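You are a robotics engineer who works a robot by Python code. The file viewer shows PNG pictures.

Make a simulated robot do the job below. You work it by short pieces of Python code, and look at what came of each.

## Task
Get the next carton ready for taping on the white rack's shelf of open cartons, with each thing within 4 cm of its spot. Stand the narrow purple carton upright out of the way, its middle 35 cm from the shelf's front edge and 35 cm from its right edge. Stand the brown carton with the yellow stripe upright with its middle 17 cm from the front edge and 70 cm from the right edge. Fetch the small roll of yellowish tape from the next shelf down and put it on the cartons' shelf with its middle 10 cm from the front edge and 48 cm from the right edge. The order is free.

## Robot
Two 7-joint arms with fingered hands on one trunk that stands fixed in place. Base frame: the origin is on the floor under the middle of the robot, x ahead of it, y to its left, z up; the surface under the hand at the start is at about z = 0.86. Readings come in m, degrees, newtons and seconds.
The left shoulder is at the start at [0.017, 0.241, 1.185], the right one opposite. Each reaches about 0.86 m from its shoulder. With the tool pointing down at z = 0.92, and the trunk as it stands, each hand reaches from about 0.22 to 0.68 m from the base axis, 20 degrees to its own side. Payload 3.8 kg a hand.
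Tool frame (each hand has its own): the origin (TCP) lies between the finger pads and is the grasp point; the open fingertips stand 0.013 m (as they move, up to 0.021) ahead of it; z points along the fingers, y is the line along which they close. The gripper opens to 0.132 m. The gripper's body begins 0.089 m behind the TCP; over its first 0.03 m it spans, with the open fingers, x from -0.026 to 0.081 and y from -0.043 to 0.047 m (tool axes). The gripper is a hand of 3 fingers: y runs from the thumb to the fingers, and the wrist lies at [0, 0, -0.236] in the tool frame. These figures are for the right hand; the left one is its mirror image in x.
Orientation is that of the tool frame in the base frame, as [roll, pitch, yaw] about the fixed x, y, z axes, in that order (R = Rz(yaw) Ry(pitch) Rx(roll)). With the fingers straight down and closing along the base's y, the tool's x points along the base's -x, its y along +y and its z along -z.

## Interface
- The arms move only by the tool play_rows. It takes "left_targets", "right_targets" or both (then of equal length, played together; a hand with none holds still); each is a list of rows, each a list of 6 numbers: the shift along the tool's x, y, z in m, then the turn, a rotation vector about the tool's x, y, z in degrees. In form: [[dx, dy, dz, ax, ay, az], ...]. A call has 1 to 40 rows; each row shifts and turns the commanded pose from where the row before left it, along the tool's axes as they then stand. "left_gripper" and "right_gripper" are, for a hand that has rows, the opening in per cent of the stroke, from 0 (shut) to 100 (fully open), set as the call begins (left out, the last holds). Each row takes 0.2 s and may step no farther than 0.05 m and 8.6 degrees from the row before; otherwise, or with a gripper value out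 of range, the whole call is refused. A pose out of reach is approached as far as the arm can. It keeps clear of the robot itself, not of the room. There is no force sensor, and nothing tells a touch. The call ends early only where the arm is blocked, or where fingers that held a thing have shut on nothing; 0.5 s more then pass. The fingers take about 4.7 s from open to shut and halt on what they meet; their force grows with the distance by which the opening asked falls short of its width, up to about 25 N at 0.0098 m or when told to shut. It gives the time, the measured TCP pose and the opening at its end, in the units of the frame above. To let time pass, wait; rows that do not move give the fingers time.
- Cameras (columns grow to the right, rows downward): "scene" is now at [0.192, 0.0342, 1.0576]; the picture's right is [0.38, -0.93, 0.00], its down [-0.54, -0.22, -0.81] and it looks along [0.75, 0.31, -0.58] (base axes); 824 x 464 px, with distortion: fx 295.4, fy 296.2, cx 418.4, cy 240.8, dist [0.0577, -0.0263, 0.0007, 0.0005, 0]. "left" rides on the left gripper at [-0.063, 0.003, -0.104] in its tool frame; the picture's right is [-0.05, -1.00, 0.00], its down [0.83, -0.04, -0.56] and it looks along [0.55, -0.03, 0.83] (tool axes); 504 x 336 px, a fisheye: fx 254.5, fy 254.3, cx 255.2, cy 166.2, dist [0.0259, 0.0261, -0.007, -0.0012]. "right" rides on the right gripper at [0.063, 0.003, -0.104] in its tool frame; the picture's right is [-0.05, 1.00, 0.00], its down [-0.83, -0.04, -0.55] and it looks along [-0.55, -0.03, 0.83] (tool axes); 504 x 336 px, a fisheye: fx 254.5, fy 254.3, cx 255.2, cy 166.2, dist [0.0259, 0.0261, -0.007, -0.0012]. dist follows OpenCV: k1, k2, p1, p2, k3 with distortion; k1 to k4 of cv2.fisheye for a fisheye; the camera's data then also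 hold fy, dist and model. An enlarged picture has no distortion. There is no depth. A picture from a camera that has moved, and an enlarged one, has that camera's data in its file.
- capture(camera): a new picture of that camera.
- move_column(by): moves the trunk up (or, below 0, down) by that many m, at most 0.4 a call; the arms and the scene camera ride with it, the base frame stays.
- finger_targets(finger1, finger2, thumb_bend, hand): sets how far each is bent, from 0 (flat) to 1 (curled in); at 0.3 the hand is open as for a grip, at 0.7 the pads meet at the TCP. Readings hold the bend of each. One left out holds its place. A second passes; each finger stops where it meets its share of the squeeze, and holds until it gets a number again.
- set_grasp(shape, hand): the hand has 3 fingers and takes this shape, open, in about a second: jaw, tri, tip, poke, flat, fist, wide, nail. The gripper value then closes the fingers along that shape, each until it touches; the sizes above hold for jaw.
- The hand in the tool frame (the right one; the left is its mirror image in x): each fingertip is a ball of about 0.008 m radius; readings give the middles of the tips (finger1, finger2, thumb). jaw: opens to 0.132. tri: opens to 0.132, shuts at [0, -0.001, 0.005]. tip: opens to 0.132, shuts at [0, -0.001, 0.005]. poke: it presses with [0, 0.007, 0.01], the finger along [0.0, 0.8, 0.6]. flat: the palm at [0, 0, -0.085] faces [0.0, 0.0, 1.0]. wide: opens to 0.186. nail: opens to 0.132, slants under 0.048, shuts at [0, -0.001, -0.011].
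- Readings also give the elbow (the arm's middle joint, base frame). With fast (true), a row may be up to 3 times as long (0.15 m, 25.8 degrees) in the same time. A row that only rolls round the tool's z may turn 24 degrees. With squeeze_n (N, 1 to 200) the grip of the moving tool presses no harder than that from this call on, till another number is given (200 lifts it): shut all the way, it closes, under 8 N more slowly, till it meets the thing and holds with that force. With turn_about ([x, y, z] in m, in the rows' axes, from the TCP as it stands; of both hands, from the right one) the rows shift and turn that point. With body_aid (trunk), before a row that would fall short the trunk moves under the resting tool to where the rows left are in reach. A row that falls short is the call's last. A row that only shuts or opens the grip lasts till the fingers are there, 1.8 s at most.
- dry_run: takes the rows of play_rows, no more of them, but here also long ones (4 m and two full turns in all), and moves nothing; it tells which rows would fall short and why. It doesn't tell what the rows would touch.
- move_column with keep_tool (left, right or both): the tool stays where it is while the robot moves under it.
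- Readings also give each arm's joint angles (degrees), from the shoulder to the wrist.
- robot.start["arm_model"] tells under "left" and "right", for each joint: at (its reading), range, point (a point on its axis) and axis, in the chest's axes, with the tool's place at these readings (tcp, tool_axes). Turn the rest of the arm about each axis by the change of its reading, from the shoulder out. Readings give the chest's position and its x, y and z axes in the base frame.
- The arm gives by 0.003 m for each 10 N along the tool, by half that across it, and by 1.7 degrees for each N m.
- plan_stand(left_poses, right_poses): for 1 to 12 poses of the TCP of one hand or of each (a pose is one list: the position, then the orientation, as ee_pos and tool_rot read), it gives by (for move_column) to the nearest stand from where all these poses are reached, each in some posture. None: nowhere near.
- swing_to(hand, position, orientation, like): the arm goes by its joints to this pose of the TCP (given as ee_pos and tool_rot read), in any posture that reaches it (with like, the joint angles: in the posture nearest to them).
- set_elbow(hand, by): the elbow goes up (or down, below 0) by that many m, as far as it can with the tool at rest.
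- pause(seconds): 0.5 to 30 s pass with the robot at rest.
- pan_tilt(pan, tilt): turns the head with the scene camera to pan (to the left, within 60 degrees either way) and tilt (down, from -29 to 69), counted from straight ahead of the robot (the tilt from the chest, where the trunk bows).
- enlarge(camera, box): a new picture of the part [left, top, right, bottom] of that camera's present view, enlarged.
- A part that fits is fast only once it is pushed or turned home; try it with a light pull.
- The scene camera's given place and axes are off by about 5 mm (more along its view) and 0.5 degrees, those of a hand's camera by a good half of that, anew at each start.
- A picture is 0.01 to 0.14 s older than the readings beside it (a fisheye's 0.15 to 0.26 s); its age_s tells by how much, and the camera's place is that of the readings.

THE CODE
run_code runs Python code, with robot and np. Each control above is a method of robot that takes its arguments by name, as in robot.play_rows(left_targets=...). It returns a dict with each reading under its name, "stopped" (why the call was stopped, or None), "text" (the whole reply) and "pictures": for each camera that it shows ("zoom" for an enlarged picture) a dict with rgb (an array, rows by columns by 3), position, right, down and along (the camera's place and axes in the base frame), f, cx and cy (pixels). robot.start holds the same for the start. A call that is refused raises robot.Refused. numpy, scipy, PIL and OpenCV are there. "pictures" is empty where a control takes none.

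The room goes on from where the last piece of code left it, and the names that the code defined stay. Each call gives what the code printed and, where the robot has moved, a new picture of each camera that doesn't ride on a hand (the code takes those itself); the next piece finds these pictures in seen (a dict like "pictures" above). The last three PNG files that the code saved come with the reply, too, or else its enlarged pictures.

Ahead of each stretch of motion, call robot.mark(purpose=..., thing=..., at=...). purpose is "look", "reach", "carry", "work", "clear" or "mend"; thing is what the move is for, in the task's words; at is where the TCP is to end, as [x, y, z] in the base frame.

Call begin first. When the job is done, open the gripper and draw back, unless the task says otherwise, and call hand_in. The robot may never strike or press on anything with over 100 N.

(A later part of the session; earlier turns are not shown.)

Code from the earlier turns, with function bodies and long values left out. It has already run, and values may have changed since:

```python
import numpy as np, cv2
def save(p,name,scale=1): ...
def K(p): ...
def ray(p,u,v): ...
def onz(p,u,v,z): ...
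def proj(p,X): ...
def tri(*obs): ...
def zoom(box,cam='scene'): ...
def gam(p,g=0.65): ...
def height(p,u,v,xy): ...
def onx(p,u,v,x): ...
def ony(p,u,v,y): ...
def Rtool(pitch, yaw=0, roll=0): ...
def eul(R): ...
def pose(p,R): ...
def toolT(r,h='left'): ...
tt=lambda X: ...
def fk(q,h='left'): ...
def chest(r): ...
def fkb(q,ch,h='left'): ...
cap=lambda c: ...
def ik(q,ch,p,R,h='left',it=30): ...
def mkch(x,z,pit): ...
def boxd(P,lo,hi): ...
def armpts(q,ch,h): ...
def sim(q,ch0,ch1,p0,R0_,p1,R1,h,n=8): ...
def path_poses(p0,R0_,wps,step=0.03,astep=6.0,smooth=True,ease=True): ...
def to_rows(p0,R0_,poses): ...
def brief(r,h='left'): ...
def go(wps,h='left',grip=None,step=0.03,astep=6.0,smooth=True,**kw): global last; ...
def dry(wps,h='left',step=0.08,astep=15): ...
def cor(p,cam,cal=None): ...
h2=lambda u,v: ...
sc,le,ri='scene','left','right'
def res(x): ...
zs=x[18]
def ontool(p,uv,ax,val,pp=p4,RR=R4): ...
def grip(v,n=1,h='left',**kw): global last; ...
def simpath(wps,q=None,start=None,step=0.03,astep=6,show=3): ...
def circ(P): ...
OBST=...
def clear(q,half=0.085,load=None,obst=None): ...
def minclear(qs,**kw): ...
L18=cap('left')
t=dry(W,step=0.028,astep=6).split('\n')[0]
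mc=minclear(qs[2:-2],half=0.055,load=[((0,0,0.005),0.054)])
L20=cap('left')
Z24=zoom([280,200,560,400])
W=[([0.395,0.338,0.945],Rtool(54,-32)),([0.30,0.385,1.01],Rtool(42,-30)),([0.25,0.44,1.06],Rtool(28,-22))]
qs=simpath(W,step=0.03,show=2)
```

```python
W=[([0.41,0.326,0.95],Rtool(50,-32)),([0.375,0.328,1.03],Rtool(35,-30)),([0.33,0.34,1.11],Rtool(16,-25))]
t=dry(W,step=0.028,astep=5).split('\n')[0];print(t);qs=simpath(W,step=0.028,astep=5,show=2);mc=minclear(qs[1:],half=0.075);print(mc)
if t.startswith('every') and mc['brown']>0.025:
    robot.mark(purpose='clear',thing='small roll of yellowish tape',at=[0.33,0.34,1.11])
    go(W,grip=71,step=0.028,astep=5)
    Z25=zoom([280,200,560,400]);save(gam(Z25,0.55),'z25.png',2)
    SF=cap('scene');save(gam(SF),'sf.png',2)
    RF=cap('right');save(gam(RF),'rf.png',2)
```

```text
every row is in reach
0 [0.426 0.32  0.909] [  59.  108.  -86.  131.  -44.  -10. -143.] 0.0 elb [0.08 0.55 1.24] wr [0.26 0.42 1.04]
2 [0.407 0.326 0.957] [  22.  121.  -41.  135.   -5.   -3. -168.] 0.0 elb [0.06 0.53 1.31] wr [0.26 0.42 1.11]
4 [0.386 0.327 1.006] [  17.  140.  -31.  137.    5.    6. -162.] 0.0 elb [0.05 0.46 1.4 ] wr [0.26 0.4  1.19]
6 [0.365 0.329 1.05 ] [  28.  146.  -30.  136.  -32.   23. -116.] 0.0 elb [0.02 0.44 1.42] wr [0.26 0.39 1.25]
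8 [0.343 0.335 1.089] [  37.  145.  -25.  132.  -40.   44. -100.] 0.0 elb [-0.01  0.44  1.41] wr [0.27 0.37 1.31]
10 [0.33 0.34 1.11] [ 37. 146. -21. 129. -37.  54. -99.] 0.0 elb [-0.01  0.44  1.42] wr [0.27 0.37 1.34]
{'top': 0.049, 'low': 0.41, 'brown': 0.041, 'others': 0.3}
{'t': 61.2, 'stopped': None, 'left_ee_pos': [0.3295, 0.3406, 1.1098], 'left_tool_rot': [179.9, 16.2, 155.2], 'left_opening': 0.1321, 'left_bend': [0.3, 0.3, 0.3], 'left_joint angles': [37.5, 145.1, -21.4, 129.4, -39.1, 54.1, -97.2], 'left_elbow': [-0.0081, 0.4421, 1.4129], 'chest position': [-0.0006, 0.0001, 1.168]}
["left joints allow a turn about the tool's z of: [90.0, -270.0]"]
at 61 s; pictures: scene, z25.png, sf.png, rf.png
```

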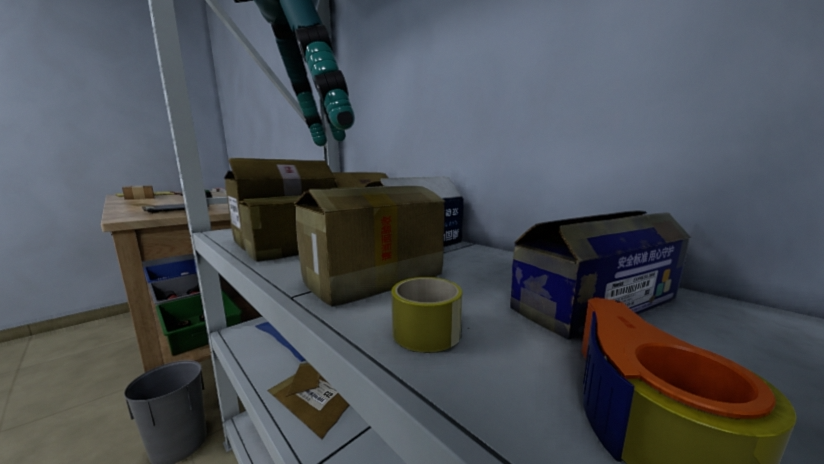

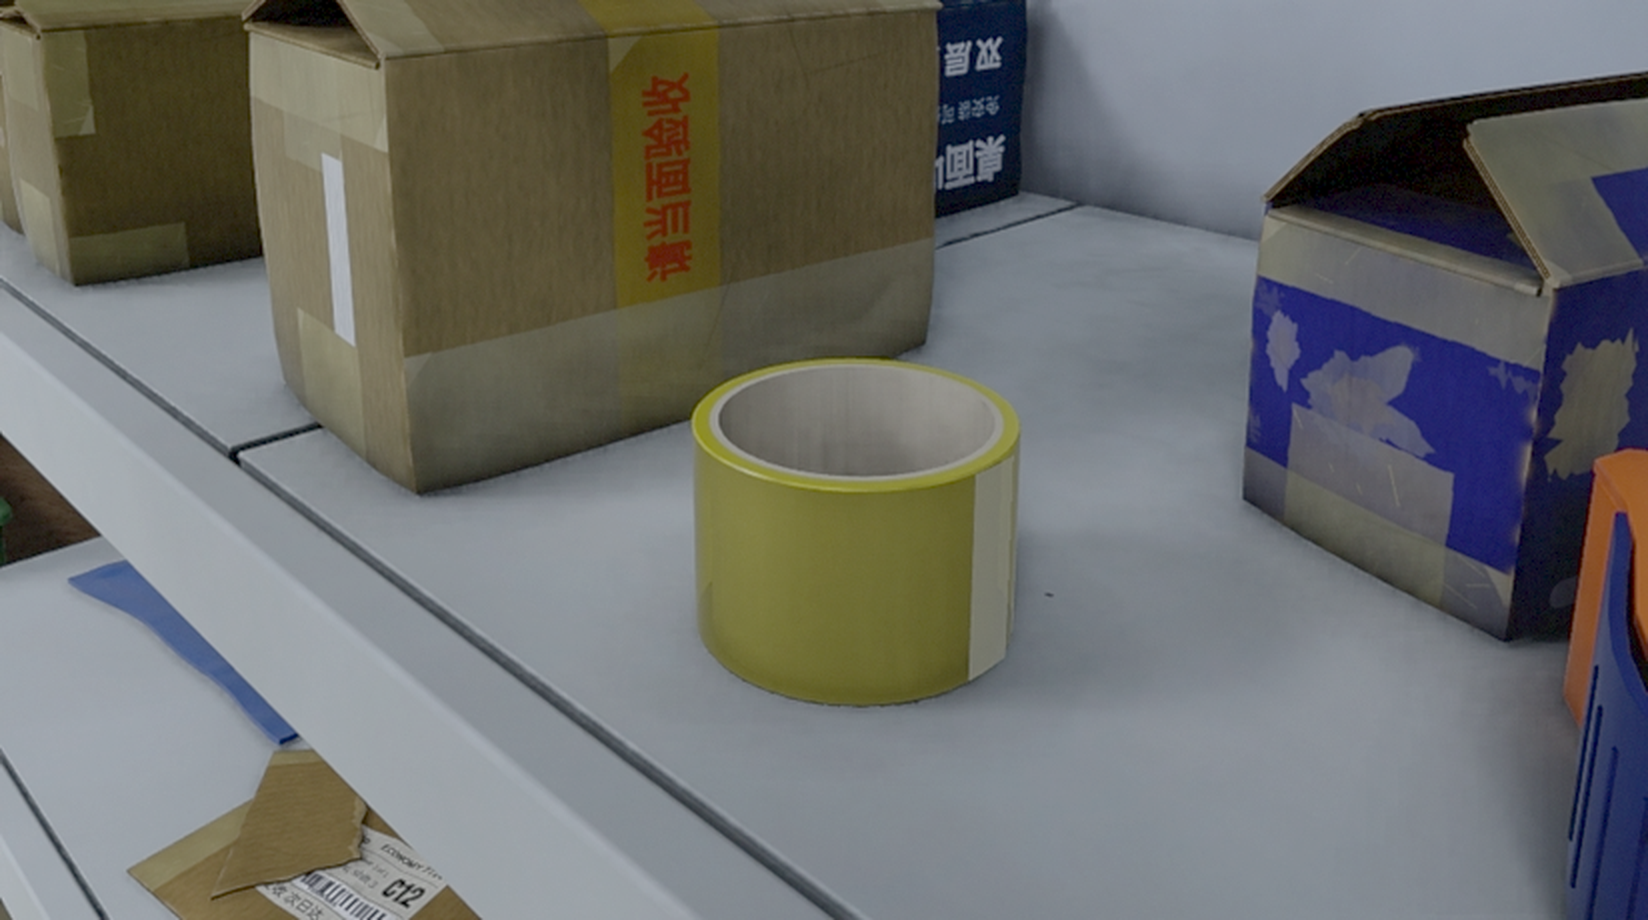

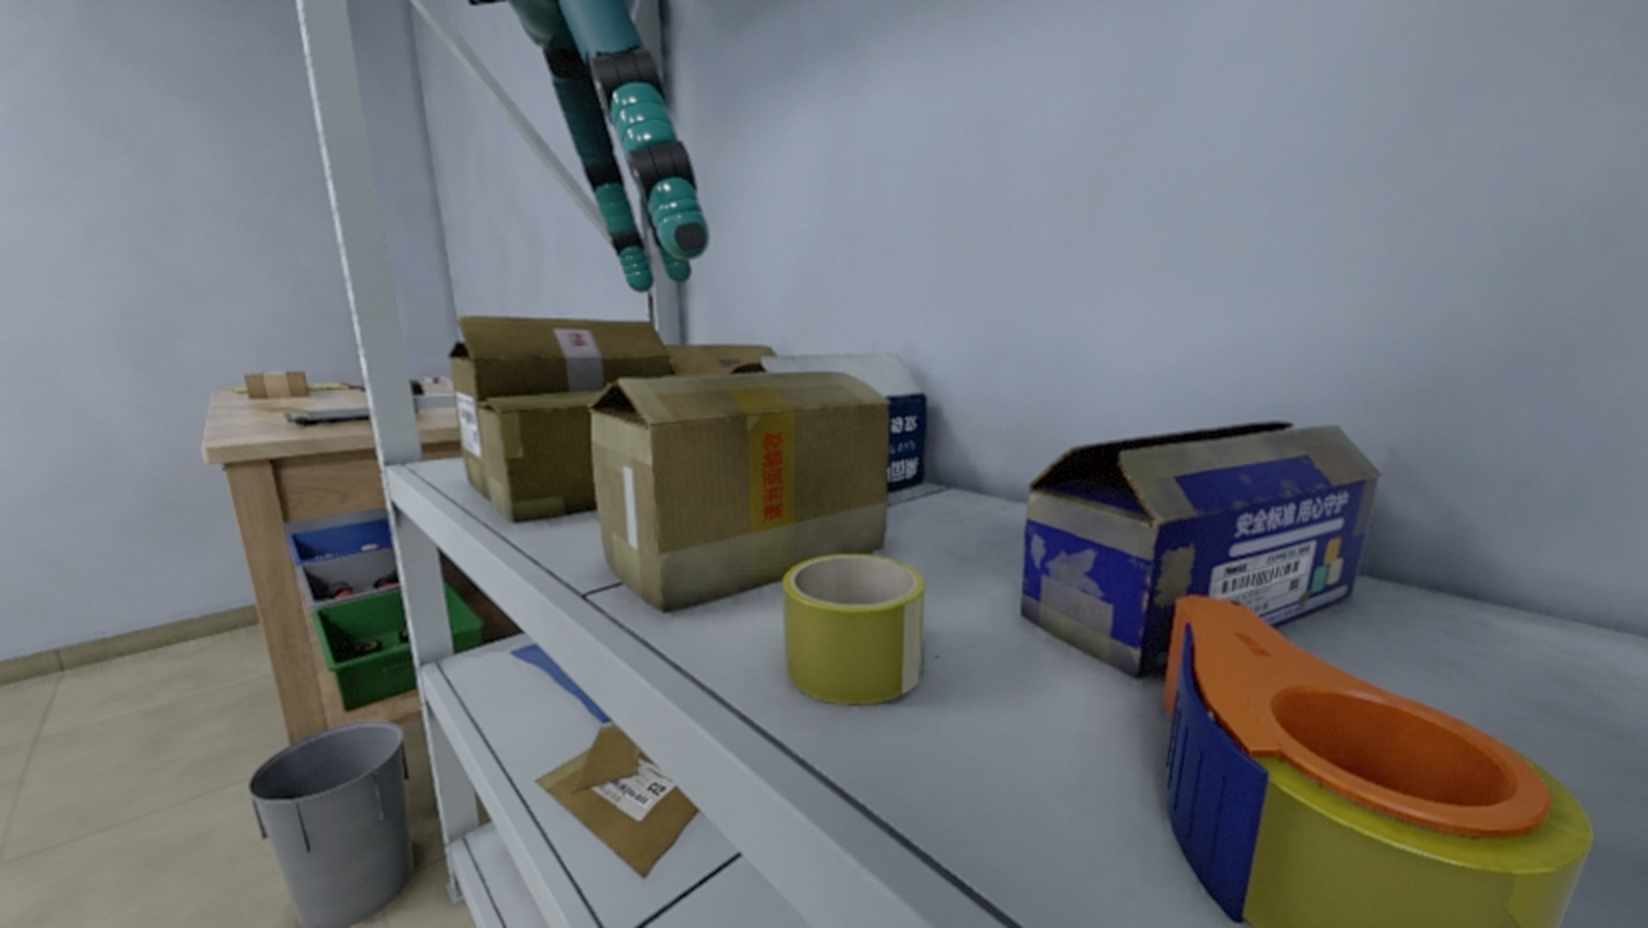

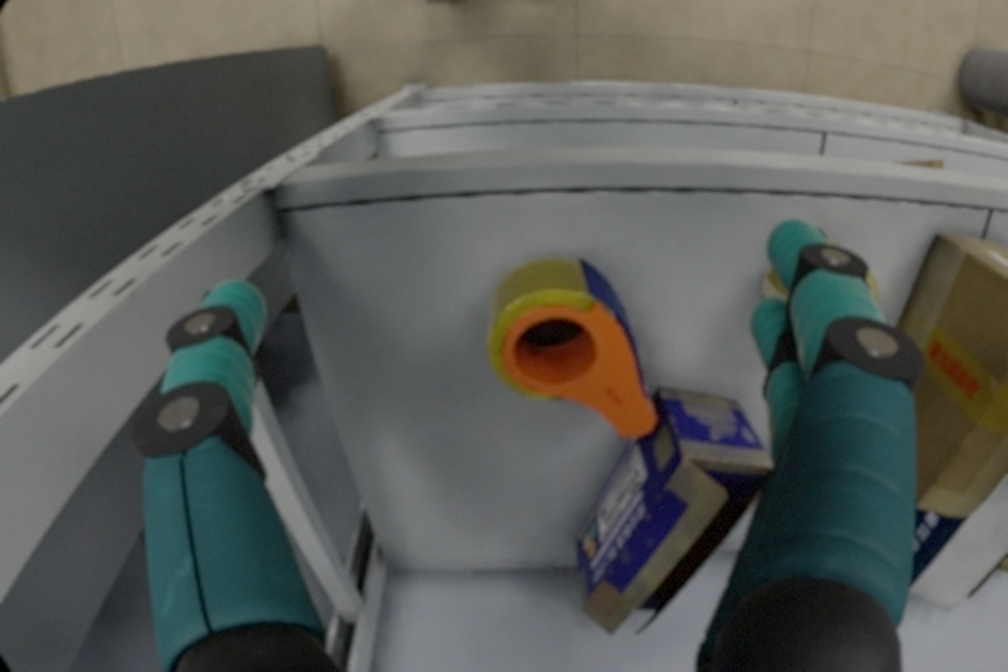

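```python
a,b=cor(Z25,sc),cor(RF,ri)
ct,rt=circ([onz(a,*h2(*u),zs+0.06) for u in [(692,425),(730,380),(857,358),(980,382),(1020,425),(975,473),(857,492),(740,473)]])
cb=(onz(a,*h2(927,344),zs)+onz(a,*h2(286,384),zs))/2
cp=(onz(b,*h2(736,402),zs)+onz(b,*h2(577,544),zs))/2
fx=onz(b,*h2(560,166),zs)[0];ry=onz(b,*h2(330,420),zs)[1];print('edges',fx,ry)
for n,c,t in [('purple',cp,(35,35)),('brown',cb,(17,70)),('tape',ct,(10,48))]:
    d=np.array([c[0]-0.3275,c[1]+0.165])*100;print(n,d.round(1),'off by',np.linalg.norm(d-t).round(1))
print('roll r',rt,'dispenser nose',onz(a,*h2(1598,457),0.9235),'white BR',onz(a,*h2(1020,194),zs),'next FR',onz(a,*h2(75,286),zs))
```

```text
edges 0.32851338284936266 -0.17130323162532163
purple [37.5 35.2] off by 2.6
brown [17.4 68.1] off by 1.9
tape [10.2 47.5] off by 0.5
roll r 0.045161804051842516 dispenser nose [0.5438 0.159  0.9235] white BR [0.8652 0.5833 0.8615] next FR [0.3711 0.7873 0.8615]
at 61 s; pictures: none, as the robot has not moved
```

Request:
hand_in()

```text
Handed in.
```

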